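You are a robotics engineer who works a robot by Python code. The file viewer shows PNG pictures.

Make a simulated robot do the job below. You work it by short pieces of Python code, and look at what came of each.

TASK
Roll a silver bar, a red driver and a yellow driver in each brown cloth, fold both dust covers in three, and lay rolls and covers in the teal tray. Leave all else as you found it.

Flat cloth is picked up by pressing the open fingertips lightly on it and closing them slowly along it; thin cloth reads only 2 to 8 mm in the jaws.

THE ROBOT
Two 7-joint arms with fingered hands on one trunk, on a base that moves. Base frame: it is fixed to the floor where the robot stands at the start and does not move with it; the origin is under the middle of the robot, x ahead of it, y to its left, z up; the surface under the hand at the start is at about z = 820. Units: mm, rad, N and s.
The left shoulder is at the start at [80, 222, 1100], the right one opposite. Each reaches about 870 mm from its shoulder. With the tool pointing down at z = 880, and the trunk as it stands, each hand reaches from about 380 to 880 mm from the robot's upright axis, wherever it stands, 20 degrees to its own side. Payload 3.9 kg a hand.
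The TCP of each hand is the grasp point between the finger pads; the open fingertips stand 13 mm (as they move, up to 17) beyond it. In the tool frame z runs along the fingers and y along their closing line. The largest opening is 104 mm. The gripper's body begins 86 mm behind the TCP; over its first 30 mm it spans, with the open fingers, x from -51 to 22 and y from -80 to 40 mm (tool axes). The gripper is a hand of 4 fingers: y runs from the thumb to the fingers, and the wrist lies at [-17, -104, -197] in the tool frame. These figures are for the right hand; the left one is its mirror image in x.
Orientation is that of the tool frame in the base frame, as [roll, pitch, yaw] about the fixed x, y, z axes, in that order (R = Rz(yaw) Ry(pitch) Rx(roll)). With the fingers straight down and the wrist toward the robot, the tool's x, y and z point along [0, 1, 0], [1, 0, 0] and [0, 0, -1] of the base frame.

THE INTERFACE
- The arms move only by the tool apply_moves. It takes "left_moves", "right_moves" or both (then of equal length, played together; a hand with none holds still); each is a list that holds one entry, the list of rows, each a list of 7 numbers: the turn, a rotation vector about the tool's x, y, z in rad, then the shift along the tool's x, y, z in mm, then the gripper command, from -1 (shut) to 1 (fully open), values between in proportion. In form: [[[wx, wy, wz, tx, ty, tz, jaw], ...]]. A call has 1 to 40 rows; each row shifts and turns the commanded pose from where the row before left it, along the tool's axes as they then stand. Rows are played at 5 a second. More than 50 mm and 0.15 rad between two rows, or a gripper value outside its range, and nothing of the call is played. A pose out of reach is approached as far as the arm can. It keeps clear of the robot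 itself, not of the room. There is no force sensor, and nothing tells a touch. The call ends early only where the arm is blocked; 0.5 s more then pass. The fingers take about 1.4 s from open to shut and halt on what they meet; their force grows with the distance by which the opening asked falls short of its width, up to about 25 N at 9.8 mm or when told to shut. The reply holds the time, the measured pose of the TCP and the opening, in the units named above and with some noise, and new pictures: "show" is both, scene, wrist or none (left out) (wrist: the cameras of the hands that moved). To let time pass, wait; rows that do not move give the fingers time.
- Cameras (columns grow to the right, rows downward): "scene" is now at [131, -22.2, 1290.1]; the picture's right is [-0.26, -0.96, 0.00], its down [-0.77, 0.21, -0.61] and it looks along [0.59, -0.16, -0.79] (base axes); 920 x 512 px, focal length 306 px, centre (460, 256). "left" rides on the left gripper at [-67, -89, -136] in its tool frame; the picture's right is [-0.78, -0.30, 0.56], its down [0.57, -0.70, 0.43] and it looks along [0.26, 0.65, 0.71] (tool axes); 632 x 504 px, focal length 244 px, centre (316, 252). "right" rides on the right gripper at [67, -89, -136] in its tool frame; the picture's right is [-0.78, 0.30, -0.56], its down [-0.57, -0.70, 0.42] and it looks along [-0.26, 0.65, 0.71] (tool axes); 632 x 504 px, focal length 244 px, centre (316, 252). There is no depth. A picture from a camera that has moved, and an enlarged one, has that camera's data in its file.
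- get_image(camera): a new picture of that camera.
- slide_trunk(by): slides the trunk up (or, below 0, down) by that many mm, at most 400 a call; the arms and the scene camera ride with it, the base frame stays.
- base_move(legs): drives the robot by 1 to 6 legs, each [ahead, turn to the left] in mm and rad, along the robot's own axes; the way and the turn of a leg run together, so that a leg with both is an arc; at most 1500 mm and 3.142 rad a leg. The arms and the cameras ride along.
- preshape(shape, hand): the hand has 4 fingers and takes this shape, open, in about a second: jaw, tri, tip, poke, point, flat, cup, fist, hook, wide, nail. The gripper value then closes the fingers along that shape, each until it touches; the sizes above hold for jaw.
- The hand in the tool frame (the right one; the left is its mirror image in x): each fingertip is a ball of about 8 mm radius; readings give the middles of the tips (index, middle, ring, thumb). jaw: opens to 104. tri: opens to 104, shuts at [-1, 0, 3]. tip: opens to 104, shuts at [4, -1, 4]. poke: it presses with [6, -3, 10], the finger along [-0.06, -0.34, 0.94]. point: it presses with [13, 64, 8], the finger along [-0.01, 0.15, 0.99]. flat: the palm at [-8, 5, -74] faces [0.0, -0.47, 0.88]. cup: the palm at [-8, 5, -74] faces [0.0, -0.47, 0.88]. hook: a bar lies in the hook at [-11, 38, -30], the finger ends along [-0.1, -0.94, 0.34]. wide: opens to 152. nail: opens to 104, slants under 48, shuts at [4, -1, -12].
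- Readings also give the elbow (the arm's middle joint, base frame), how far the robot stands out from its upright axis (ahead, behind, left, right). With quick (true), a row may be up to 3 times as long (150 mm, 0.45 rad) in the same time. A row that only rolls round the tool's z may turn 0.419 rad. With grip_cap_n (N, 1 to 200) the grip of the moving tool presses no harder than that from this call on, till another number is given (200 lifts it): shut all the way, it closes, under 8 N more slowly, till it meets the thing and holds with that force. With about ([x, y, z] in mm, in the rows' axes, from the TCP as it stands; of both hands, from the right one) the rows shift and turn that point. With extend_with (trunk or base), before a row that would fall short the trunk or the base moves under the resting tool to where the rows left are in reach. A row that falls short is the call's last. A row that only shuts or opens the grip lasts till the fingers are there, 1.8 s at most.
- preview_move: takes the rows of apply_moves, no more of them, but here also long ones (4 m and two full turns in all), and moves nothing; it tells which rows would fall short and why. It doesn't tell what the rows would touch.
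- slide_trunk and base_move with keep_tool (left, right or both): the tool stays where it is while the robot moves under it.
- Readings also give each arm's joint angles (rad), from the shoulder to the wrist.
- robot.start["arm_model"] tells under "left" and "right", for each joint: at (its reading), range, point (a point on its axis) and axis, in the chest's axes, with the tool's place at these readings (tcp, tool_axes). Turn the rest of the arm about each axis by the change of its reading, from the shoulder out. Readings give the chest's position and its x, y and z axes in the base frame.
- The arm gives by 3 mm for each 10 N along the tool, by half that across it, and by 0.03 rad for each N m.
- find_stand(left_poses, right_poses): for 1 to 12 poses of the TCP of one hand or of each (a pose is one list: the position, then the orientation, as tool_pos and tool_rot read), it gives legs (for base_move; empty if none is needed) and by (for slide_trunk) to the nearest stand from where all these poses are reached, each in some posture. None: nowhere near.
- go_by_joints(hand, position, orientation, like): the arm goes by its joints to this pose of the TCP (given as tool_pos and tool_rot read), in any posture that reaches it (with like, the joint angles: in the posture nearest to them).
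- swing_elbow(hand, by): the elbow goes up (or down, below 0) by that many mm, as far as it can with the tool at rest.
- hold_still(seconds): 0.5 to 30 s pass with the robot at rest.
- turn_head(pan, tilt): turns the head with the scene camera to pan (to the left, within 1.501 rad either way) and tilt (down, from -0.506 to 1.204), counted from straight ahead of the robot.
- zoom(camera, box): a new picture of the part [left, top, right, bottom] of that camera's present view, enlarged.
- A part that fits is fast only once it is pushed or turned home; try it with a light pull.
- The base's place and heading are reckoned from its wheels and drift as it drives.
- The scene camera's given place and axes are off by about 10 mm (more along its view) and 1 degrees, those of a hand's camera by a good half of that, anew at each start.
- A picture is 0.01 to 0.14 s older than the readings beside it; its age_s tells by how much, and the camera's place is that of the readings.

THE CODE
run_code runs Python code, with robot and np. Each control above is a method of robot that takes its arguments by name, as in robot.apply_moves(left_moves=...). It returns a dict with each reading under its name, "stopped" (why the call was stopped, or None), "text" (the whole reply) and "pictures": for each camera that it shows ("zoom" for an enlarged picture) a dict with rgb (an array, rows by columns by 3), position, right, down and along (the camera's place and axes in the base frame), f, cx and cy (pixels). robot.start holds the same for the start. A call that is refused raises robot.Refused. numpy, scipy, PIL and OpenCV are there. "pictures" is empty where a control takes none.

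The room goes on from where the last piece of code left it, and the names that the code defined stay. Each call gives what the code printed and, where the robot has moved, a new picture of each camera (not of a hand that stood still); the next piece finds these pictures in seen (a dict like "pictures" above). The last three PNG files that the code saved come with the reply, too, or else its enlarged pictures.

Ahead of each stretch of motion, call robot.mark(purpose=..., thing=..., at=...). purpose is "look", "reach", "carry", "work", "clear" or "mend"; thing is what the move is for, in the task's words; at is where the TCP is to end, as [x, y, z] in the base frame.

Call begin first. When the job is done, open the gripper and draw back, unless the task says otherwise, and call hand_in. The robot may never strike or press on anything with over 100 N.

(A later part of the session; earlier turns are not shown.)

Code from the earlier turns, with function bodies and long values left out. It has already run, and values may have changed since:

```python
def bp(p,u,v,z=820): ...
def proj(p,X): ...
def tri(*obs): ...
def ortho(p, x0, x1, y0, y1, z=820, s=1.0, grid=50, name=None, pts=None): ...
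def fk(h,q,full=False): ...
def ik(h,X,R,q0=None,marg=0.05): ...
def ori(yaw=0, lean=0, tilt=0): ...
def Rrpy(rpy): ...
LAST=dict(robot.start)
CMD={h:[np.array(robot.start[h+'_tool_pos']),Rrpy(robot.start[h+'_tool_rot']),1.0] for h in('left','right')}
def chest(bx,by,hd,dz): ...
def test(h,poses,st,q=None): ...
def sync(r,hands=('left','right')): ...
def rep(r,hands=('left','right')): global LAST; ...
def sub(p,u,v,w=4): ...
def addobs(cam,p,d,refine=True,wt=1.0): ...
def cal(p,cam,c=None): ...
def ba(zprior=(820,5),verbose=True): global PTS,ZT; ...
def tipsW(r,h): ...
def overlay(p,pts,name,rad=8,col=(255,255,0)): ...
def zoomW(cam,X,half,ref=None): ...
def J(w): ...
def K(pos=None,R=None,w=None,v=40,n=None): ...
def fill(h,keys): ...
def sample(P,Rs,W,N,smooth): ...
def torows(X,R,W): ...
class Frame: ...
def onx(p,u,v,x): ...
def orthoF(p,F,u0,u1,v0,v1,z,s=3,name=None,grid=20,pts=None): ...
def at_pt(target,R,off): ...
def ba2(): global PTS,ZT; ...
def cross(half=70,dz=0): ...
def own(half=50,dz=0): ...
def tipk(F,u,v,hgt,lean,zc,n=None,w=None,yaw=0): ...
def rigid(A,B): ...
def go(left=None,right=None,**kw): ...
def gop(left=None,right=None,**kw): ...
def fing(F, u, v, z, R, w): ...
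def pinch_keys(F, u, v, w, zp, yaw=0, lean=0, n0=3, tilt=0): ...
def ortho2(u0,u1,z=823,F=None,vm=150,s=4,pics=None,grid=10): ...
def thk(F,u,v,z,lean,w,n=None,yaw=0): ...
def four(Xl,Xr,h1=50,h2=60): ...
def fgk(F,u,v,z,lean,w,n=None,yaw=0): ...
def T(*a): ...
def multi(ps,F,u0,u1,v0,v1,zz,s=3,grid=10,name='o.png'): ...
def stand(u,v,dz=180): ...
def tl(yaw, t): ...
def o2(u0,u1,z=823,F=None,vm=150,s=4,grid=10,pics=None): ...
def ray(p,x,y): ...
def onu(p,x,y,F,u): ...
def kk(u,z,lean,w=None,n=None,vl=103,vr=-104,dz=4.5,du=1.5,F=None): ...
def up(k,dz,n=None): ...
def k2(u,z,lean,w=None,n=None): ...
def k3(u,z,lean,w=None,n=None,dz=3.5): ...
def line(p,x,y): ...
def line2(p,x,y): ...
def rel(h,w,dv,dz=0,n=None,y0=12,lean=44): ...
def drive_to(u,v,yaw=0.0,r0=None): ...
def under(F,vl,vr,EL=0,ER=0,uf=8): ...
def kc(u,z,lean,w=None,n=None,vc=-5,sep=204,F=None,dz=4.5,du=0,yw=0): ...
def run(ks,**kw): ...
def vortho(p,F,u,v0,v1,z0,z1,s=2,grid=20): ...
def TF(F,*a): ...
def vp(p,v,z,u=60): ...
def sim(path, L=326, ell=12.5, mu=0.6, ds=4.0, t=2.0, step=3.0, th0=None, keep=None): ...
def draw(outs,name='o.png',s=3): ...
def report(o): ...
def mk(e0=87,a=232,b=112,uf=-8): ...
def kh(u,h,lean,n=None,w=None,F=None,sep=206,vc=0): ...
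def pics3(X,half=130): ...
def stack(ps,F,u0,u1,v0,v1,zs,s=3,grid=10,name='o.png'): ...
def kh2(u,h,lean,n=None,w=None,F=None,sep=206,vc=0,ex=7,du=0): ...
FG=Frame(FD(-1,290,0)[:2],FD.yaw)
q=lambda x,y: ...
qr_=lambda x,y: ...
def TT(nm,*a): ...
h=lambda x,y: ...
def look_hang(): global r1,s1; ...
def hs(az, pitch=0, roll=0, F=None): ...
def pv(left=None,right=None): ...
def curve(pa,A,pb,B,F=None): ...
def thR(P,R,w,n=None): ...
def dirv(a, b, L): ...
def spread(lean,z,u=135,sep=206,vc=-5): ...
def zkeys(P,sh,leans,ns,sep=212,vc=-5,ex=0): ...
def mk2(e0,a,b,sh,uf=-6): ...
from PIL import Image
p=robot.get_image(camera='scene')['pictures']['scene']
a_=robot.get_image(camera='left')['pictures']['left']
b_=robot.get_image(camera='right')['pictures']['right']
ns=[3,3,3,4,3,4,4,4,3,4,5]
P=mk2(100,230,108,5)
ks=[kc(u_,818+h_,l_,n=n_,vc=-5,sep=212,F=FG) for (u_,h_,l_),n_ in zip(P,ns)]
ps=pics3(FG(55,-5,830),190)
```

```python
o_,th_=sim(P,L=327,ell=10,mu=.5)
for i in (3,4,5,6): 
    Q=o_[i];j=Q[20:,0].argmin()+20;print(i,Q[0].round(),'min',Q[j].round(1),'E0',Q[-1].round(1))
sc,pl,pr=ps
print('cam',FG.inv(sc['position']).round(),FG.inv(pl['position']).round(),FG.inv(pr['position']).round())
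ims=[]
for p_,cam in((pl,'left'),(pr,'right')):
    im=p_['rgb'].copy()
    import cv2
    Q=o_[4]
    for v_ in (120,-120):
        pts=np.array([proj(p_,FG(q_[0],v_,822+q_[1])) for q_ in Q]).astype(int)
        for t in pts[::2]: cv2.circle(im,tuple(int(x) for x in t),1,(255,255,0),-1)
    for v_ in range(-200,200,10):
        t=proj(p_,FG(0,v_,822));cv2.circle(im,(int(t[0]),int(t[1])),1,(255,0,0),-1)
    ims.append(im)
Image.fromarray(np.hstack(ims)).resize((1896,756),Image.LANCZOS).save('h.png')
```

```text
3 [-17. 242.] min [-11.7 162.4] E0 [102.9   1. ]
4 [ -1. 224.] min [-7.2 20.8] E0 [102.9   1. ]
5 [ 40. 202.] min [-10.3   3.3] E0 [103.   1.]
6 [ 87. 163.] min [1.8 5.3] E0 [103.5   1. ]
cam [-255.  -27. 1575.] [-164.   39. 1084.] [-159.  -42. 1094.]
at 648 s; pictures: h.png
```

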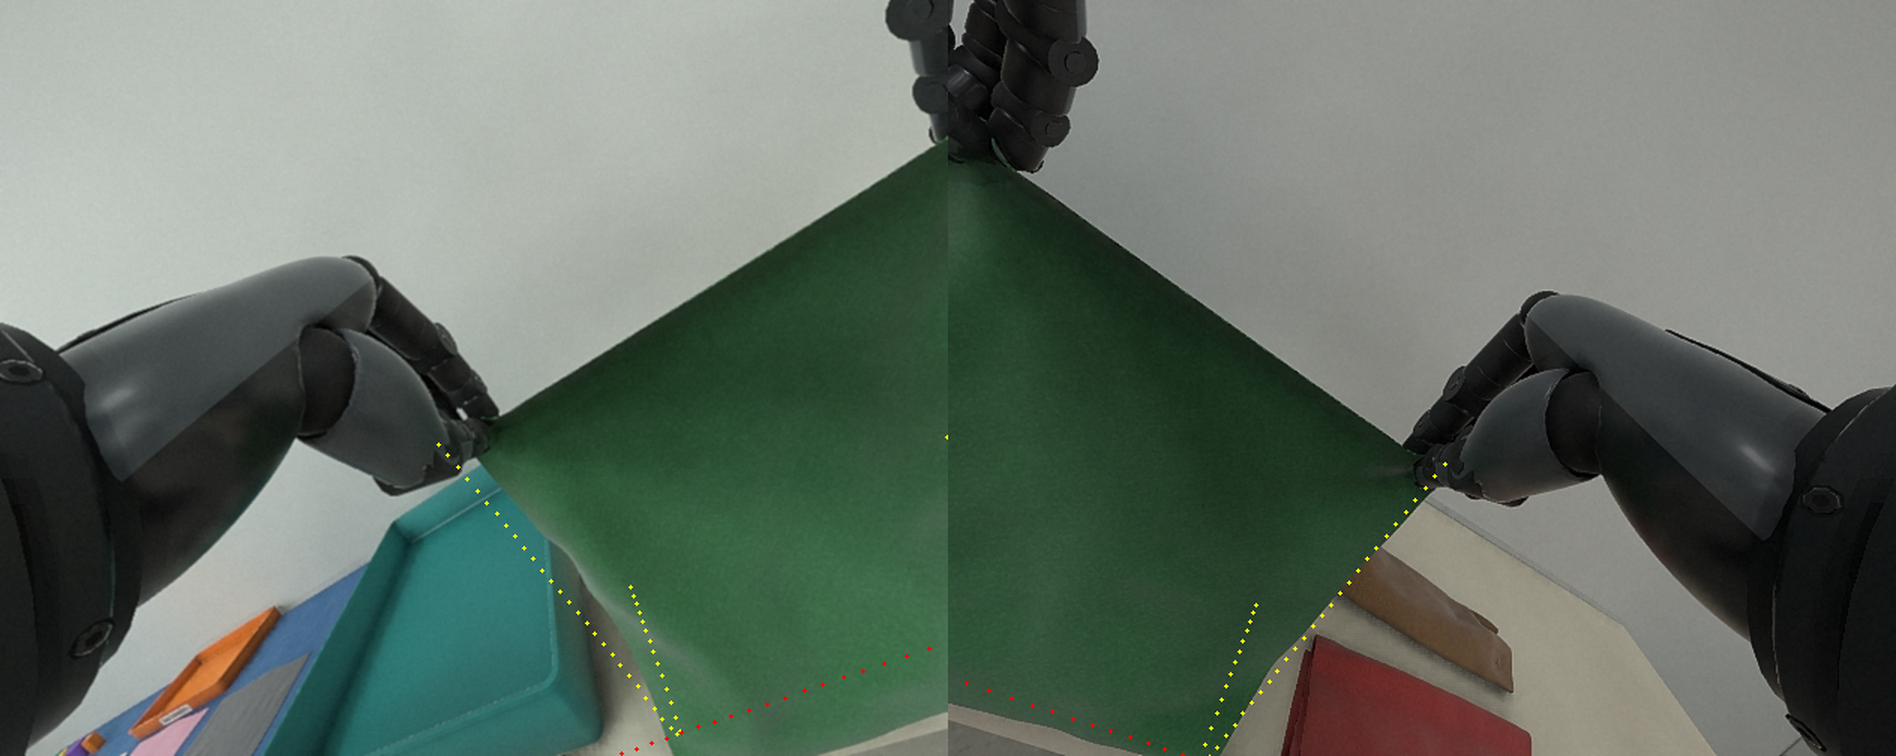

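```python
robot.mark(purpose="work",thing="green dust cover",at=[float(x) for x in ks[7][0]['pos']])
r=run(ks[5:8])
ps=pics3(FG(55,-5,830),190)
Image.fromarray(ps[0]['rgb']).save('s.png')
o2(-40,160,z=826,F=FG,vm=160,s=4)
```

```text
t 651.2 stopped None chest [-81.3, 183.3, 1395.6]
  left [439.9 244.7 936.4] d [-1.2  -0.58  0.4 ] dR [-0.  -0.1 -0.1] w 3.9 elb [-55.0, 456.1, 1118.9] q [-0.342, 0.22, -0.37, 1.911, 2.196, 0.358, -2.058]
    tips [[-7.2, 6.6, 3.6], [10.2, 8.7, 2.8], [29.8, 5.3, 1.3], [0.5, -1.8, 0.1]] z [937.9, 939.9, 938.8, 935.2]
  right [416.9  34.7 940.3] d [ 1.52 -0.15 -0.2 ] dR [ 0.  -0.4  0.1] w 0.0 elb [163.9, -210.0, 1252.1] q [0.88, 0.705, -2.016, 1.635, -0.642, -1.449, 2.414]
    tips [[7.3, 0.3, 3.3], [-11.0, 5.4, 6.4], [-29.5, 1.3, 1.2], [-4.3, -5.2, 3.4]] z [938.0, 938.9, 940.2, 934.3]
at 655 s; pictures: scene, right, left, s.png, o.png
```

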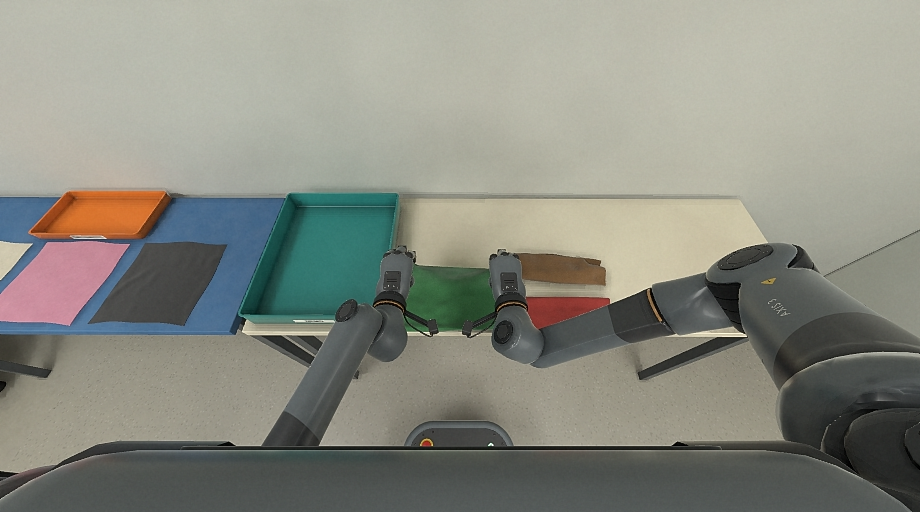

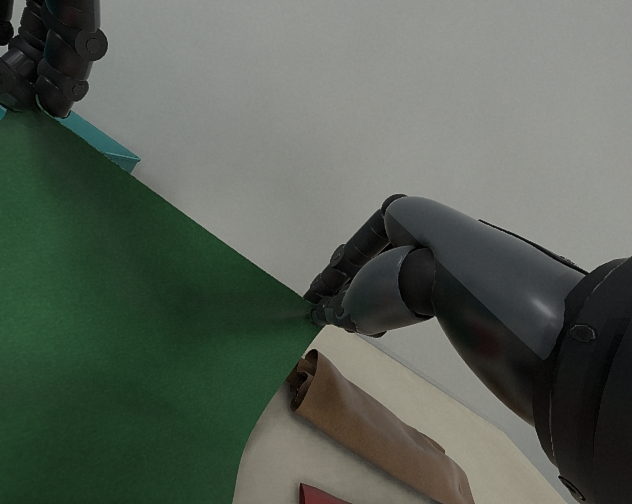

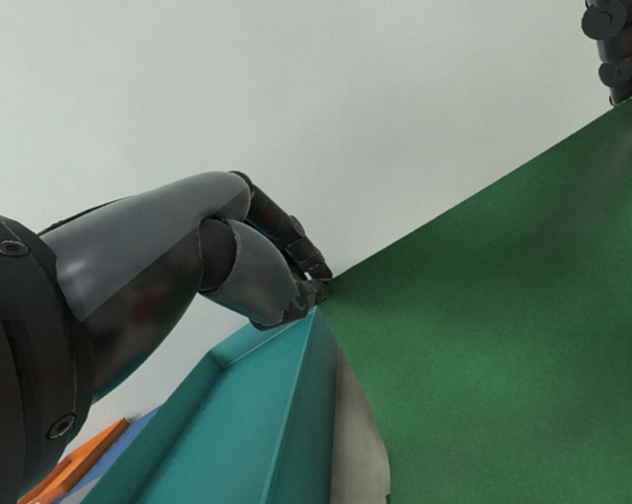

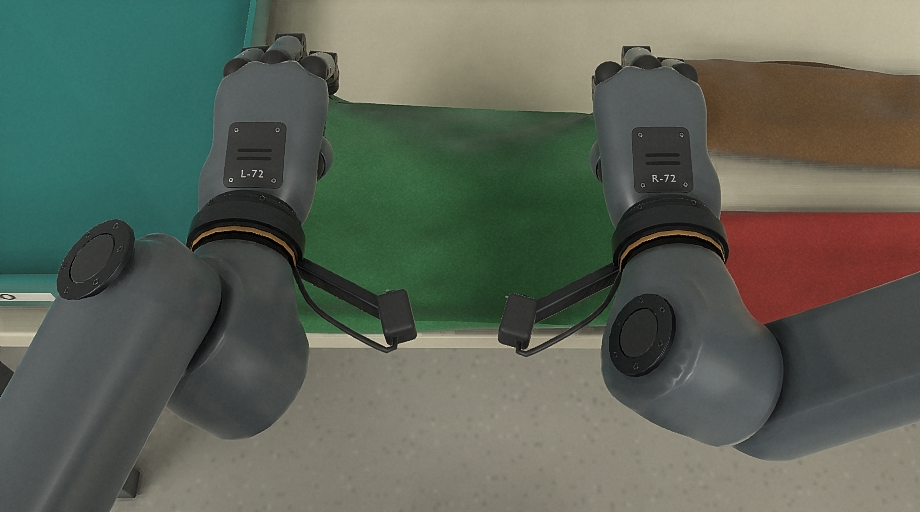

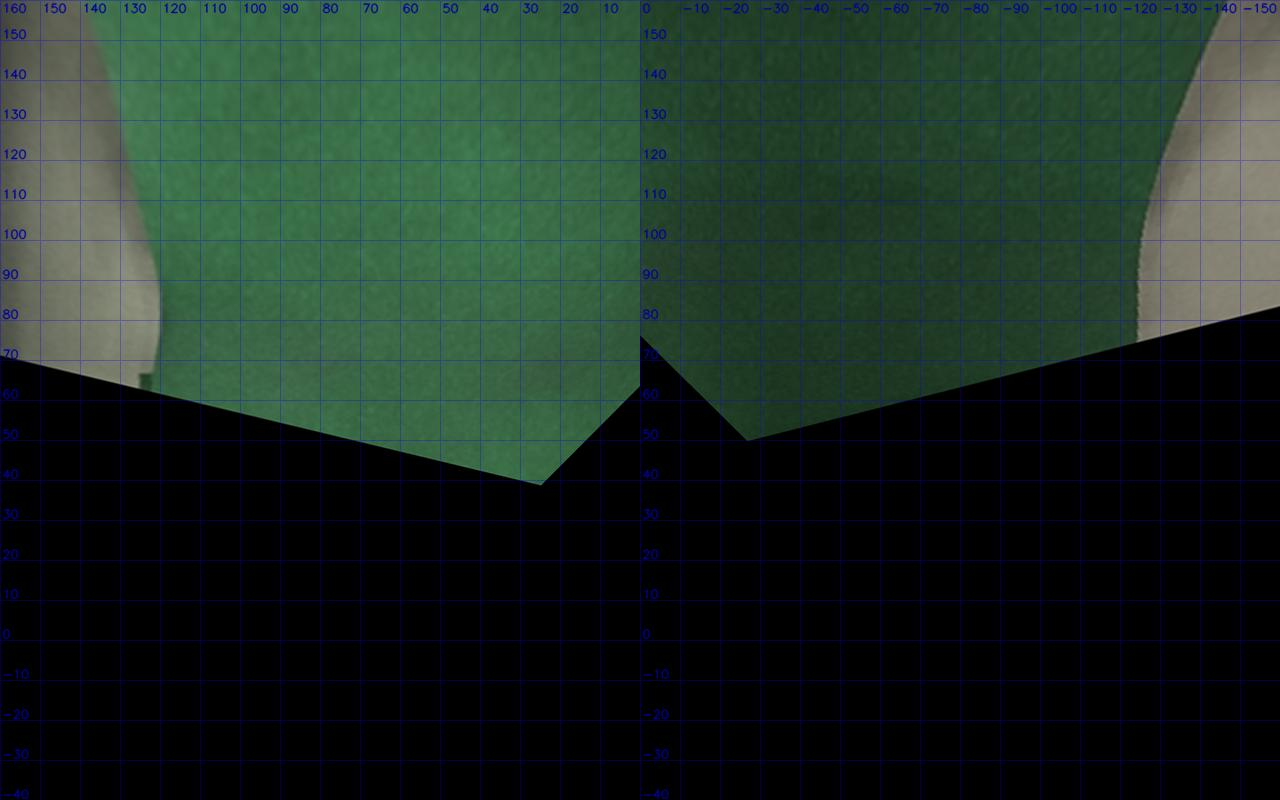

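```python
sc=ps[0]
orthoF(sc,FG,-30,130,-170,170,826,s=4,name='o.png',grid=10)
a_=zoomW('left',FG(75,122,823),35);b_=zoomW('right',FG(85,-122,823),35)
Image.fromarray(np.hstack([a_['rgb'],b_['rgb']])).save('h.png')
for i in (6,7,8,9,10): 
    Q=o_[i];j=Q[40:,0].argmin()+40;print(i,Q[0].round(),'min',Q[j].round(1),'E0',Q[-1].round(1),'max',Q[:45,0].max().round(1))
```

```text
6 [ 87. 163.] min [1.8 5.3] E0 [103.5   1. ] max 87.4
7 [127. 118.] min [2.1 5.5] E0 [103.6   1. ] max 127.6
8 [105.  96.] min [2.1 5.5] E0 [103.6   0.9] max 127.0
9 [53. 58.] min [2.  5.5] E0 [103.5   0.9] max 116.9
10 [-1. 20.] min [1.4 4.9] E0 [103.4   1. ] max 104.7
at 661 s; pictures: o.png, h.png
```

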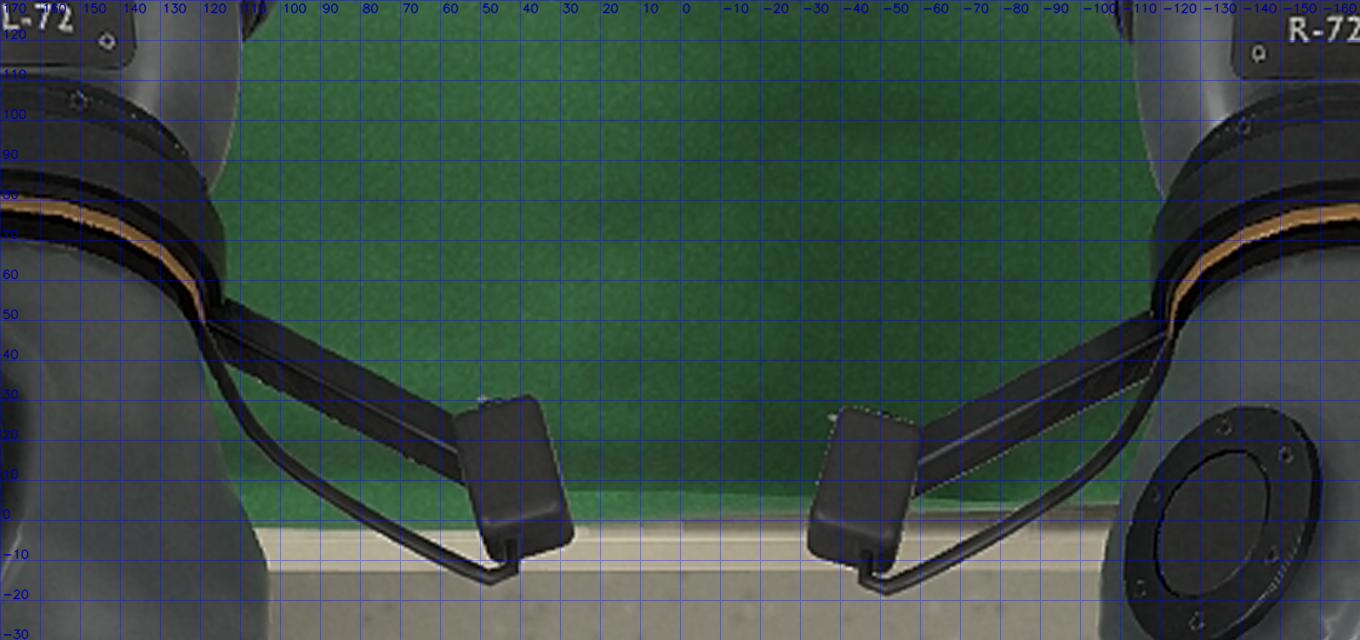

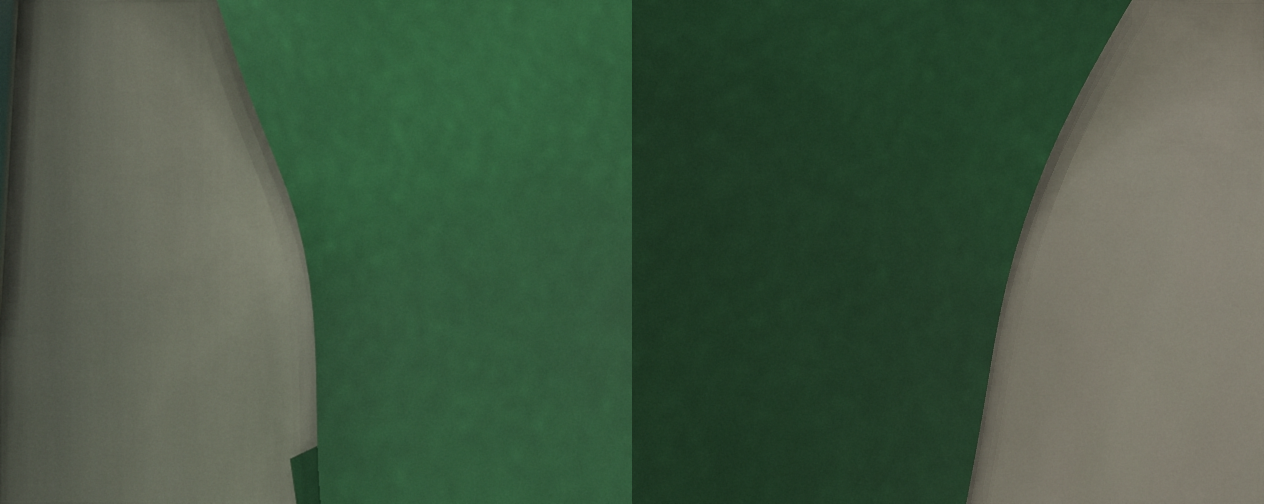

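```python
pl=cal(robot.get_image(camera='left')['pictures']['left'],'left');pr=cal(robot.get_image(camera='right')['pictures']['right'],'right')
ims=[]
for p_,v_ in((pl,120),(pr,-123)):
    im=cv2.resize(p_['rgb'],None,fx=3,fy=3,interpolation=cv2.INTER_CUBIC)
    Q=o_[7]
    pts=np.array([proj(p_,FG(q_[0],v_,822+q_[1])) for q_ in Q[:56]])*3+1
    for t in pts: cv2.circle(im,tuple(int(x) for x in t),2,(255,255,0),-1)
    ims.append(im[750:,750:1500] if v_>0 else im[750:,450:1200])
Image.fromarray(np.hstack(ims)).save('h.png')
print(o_[7][:56:3].round(0).tolist())
for xy in [(335,345),(352,375),(368,405),(380,435),(387,460),(389,485)]:
    o,d=ray(pl,*xy);A=FG.inv(o);B=FG.inv(o+d)-A
    print(xy,[(A+(v_-A[1])/B[1]*B).round(0).tolist() for v_ in (115,121)])
for xy in [(310,345),(287,378),(265,408),(249,438),(240,465),(235,495)]:
    o,d=ray(pr,*xy);A=FG.inv(o);B=FG.inv(o+d)-A
    print(xy,[(A+(v_-A[1])/B[1]*B).round(0).tolist() for v_ in (-118,-124)])
```

```text
[[127.0, 118.0], [127.0, 106.0], [126.0, 94.0], [125.0, 82.0], [124.0, 70.0], [123.0, 58.0], [121.0, 47.0], [119.0, 35.0], [116.0, 23.0], [111.0, 12.0], [102.0, 5.0], [90.0, 3.0], [78.0, 3.0], [66.0, 3.0], [54.0, 3.0], [42.0, 3.0], [30.0, 3.0], [19.0, 6.0], [8.0, 10.0]]
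(335, 345) [[121.0, 115.0, 892.0], [134.0, 121.0, 886.0]]
(352, 375) [[111.0, 115.0, 871.0], [123.0, 121.0, 863.0]]
(368, 405) [[101.0, 115.0, 853.0], [112.0, 121.0, 843.0]]
(380, 435) [[88.0, 115.0, 842.0], [98.0, 121.0, 831.0]]
(387, 460) [[76.0, 115.0, 837.0], [85.0, 121.0, 826.0]]
(389, 485) [[62.0, 115.0, 839.0], [70.0, 121.0, 828.0]]
(310, 345) [[114.0, -118.0, 915.0], [126.0, -124.0, 909.0]]
(287, 378) [[109.0, -118.0, 888.0], [120.0, -124.0, 881.0]]
(265, 408) [[106.0, -118.0, 863.0], [117.0, -124.0, 853.0]]
(249, 438) [[96.0, -118.0, 847.0], [107.0, -124.0, 836.0]]
(240, 465) [[84.0, -118.0, 840.0], [93.0, -124.0, 829.0]]
(235, 495) [[69.0, -118.0, 840.0], [77.0, -124.0, 828.0]]
at 666 s; pictures: h.png
```

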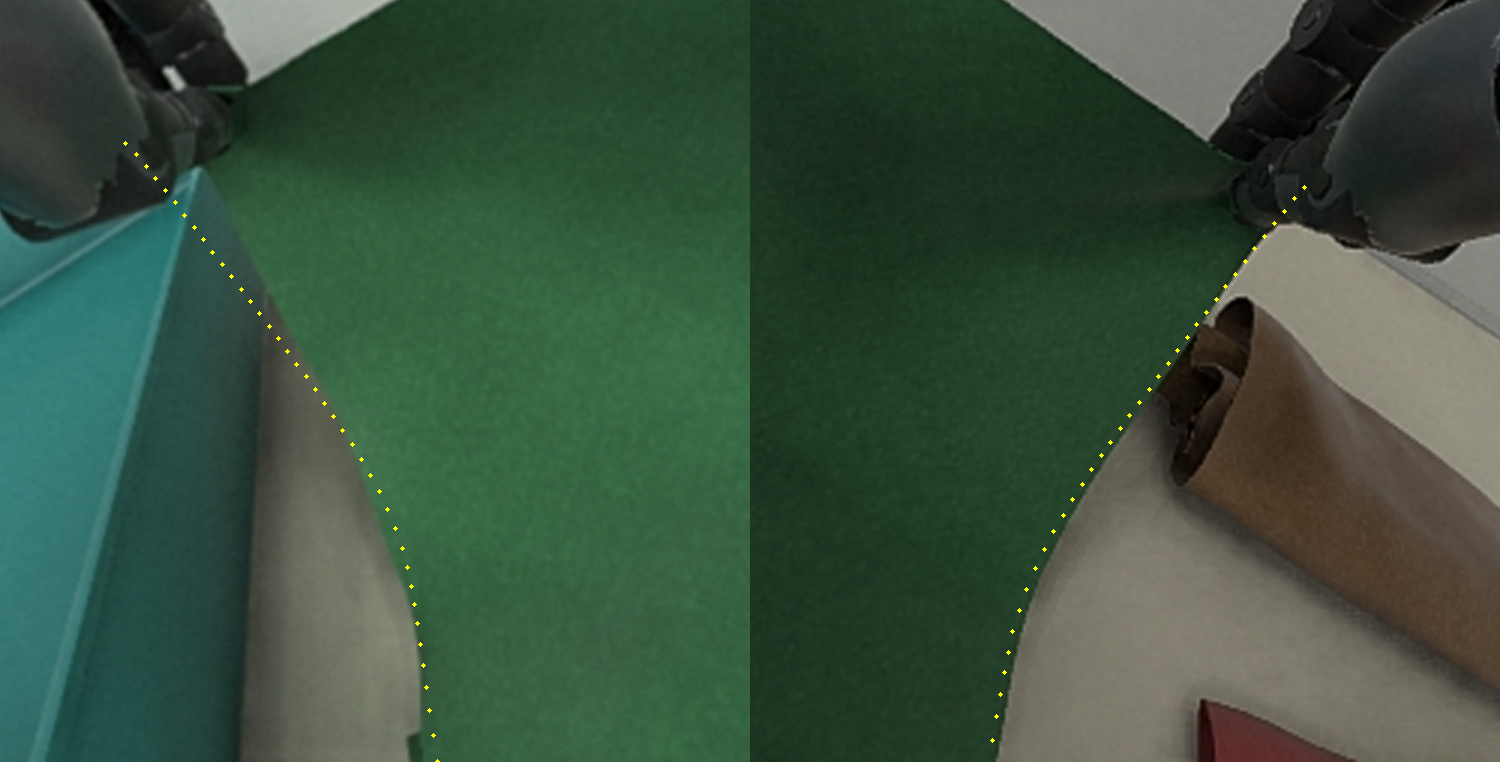

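```python
found=[];ids=set()
def scan(nm,x,d=0):
    if isinstance(x,dict):
        if 'rgb' in x and 'position' in x:
            k=(x['rgb'].shape,int(x['rgb'][::37,::41].astype(int).sum()))
            if k not in ids: ids.add(k);found.append((nm,x))
        elif d<3:
            for k,v_ in list(x.items()): scan(f'{nm}[{k!r}]',v_,d+1)
    elif isinstance(x,(list,tuple)) and d<3 and len(x)<30:
        for i,v_ in enumerate(x): scan(f'{nm}[{i}]',v_,d+1)
for nm,x in list(globals().items()):
    if not nm.startswith('__') and nm not in('found','x'): scan(nm,x)
scan('start',robot.start)
print(len(found))
th=[]
for i,(nm,x) in enumerate(found):
    g=x['rgb'].astype(int);gm=((g[...,1]>g[...,0]*1.4)&(g[...,1]>g[...,2]*1.25)).mean()
    if gm>0.002:
        im=cv2.resize(x['rgb'],(300,200),interpolation=cv2.INTER_AREA);cv2.putText(im,f'{i} {nm}'[:28],(3,14),0,.5,(255,0,0),1);th.append(im)
while len(th)%6: th.append(np.zeros((200,300,3),'u1'))
print(len(th))
Image.fromarray(np.vstack([np.hstack(th[i:i+6]) for i in range(0,len(th),6)])).save('t.png')
```

```text
70
48
at 666 s; pictures: t.png
```

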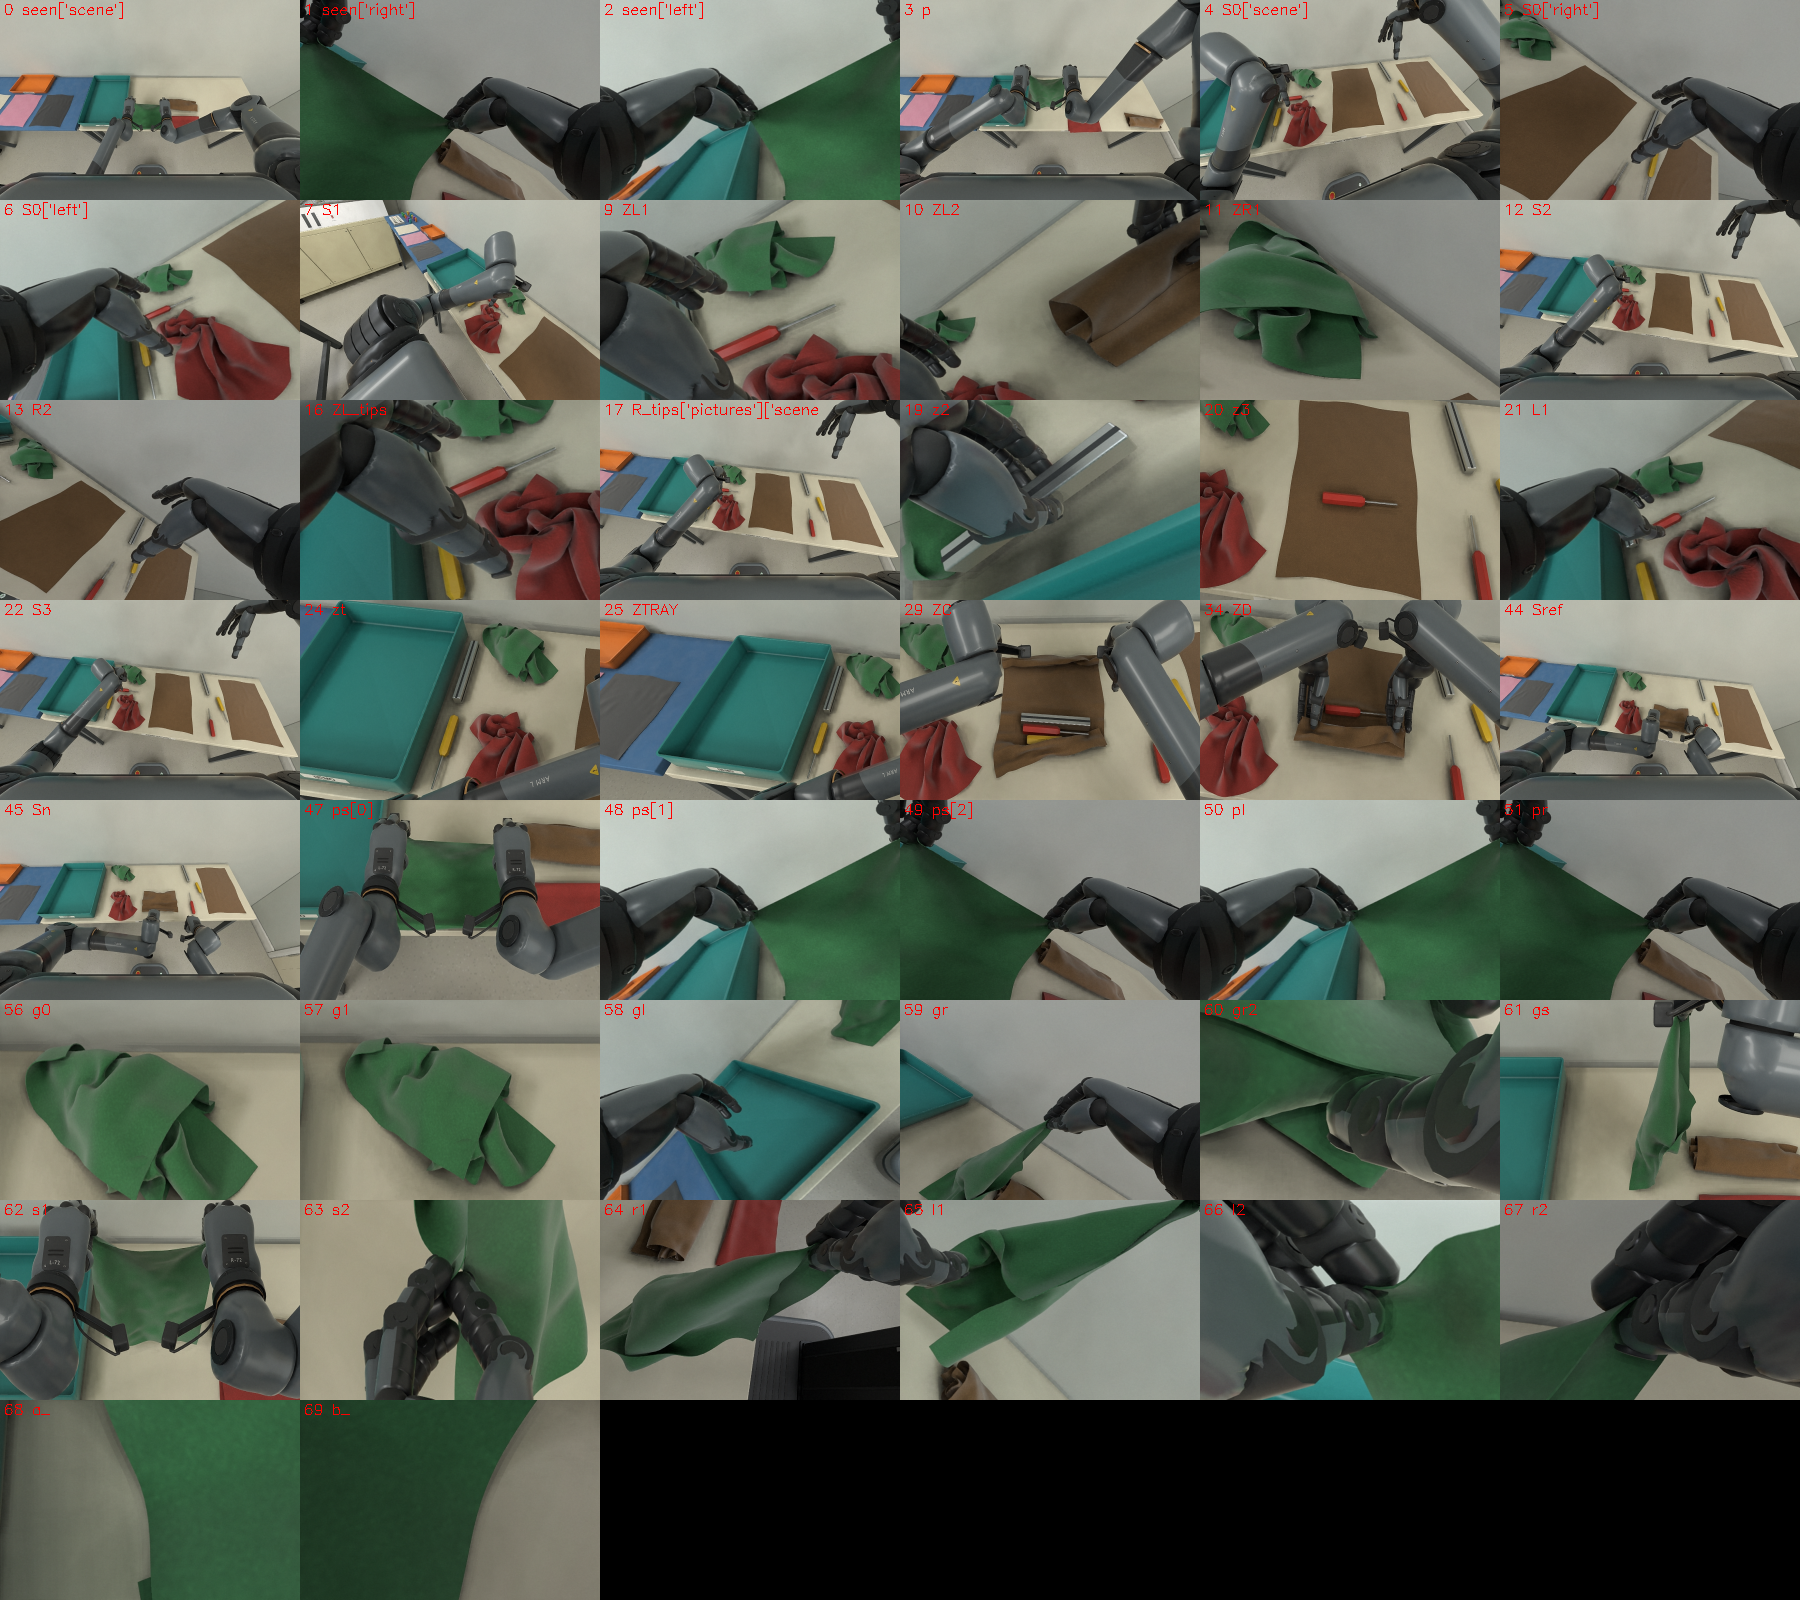

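```python
x=found[62][1];print(found[62][0],FG.inv(x['position']),x['f'])
Image.fromarray(x['rgb']).resize((1840,1024),Image.LANCZOS).save('s.png')
Image.fromarray(np.hstack([vortho(x,FG,u_,-170,170,800,1200,s=2) for u_ in (135,150)])).save('o.png')
```

```text
s1 [-254.28  -26.77 1575.58] 1018.7
at 666 s; pictures: s.png, o.png
```

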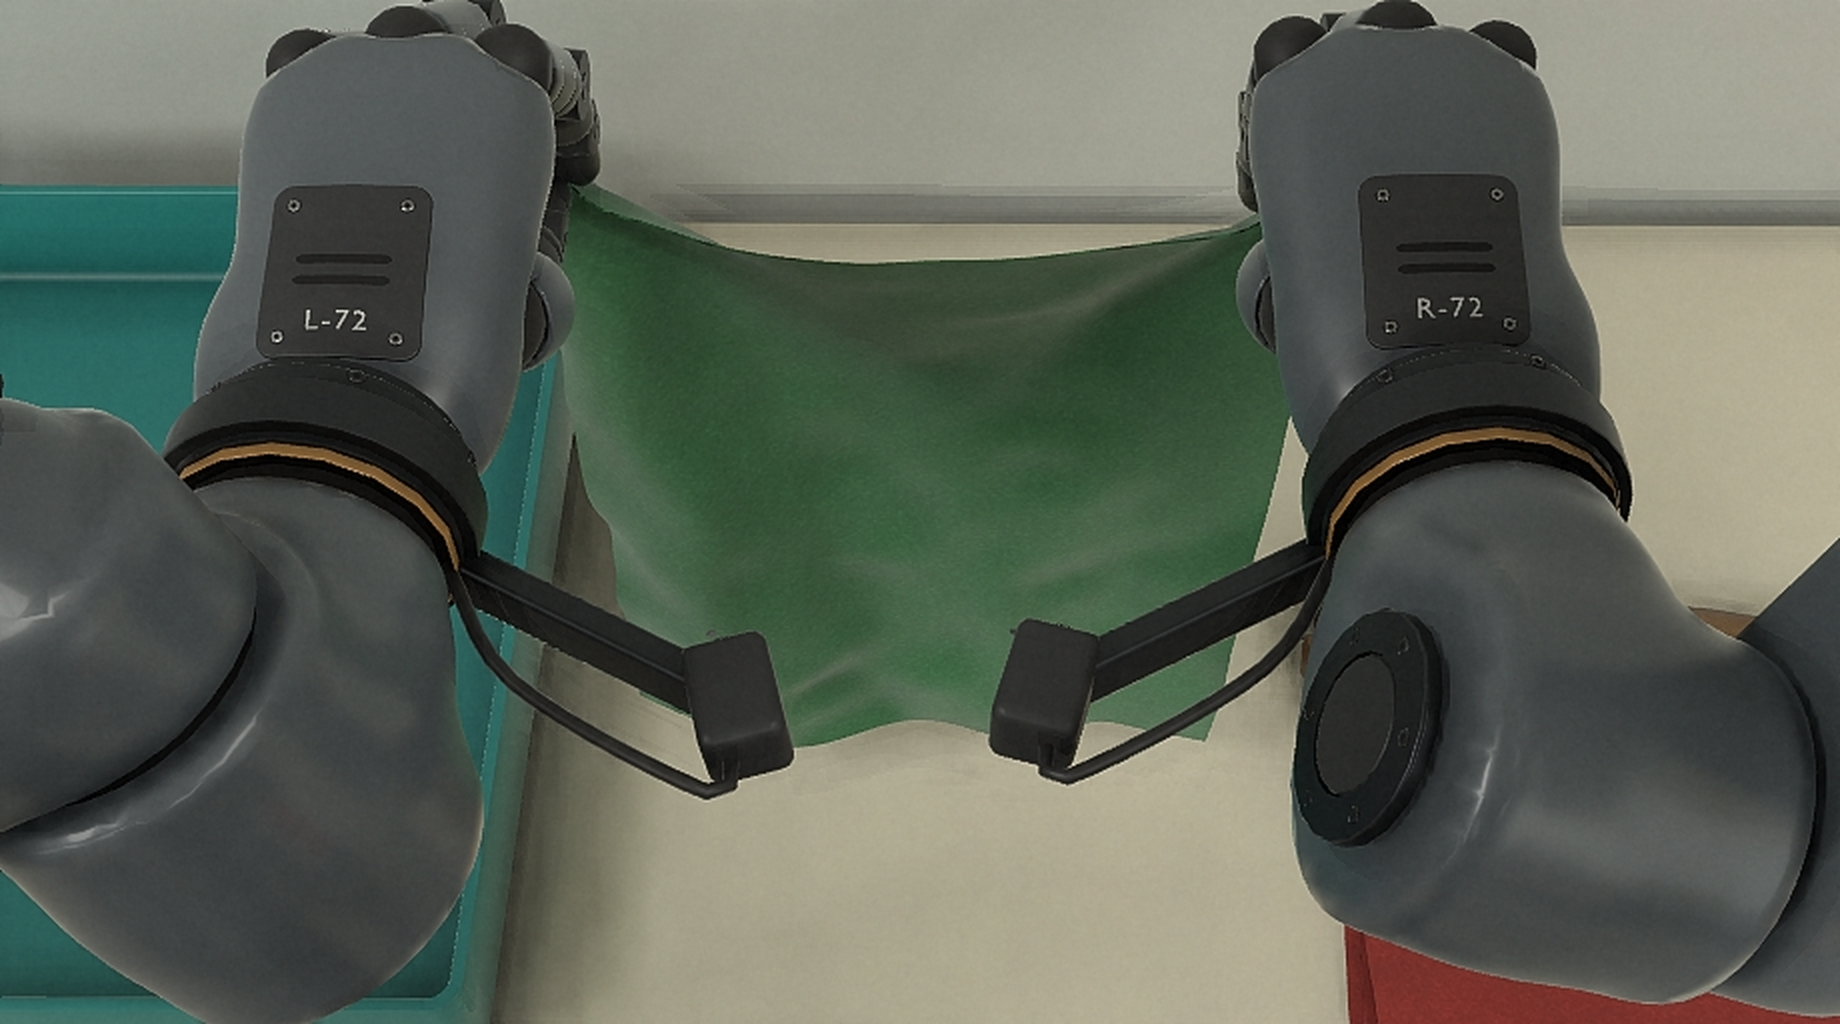

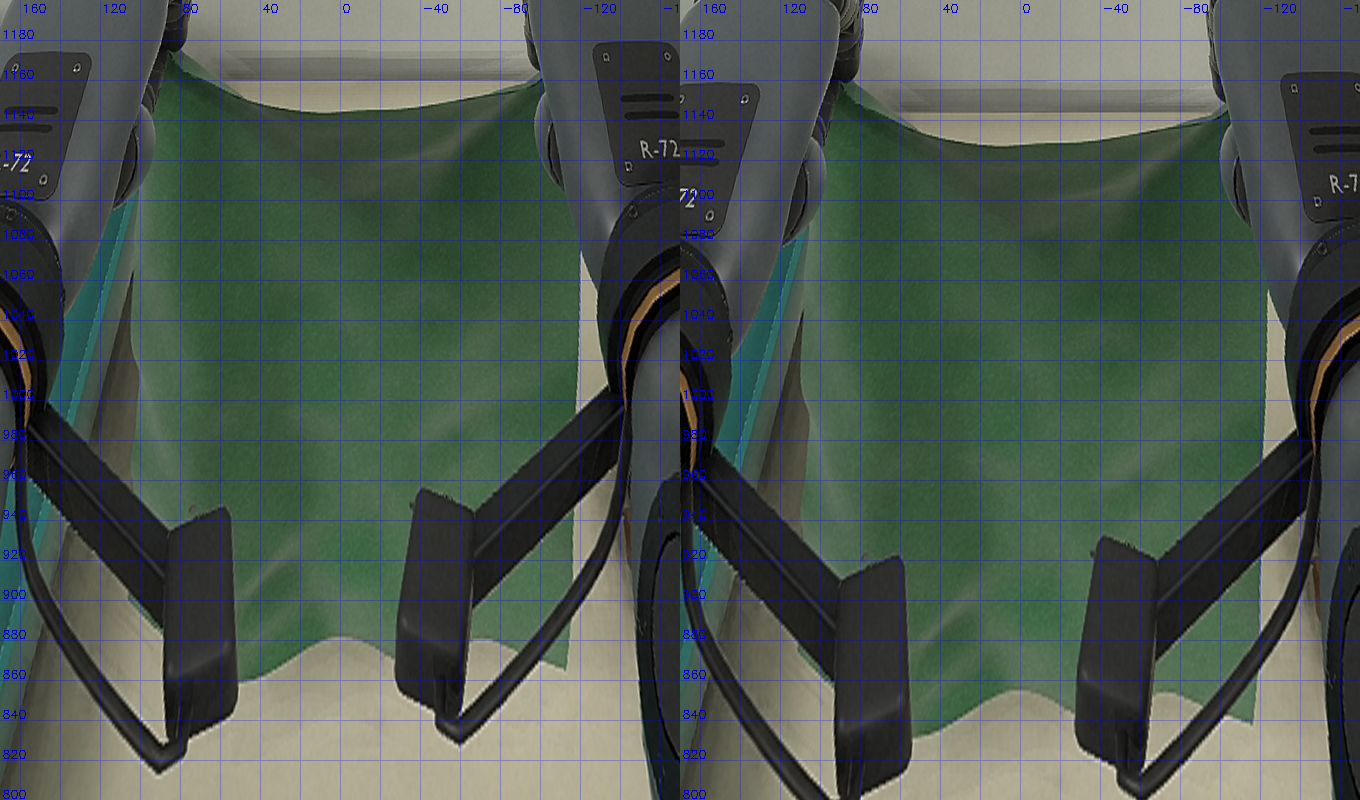

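```python
Xl=CMD['left'][0];Xr=CMD['right'][0]
four(Xl,Xr,45,55)
zs=zoomW('scene',(Xl+Xr)/2,110)
Image.fromarray(zs['rgb']).resize((1840,1024),Image.LANCZOS).save('s.png')
Image.fromarray(np.vstack([np.hstack([found[i][1]['rgb'] for i in (64,65)]),np.hstack([found[i][1]['rgb'] for i in (66,67)])])).save('t.png')
```

```text
at 676 s; pictures: x.png, s.png, t.png
```

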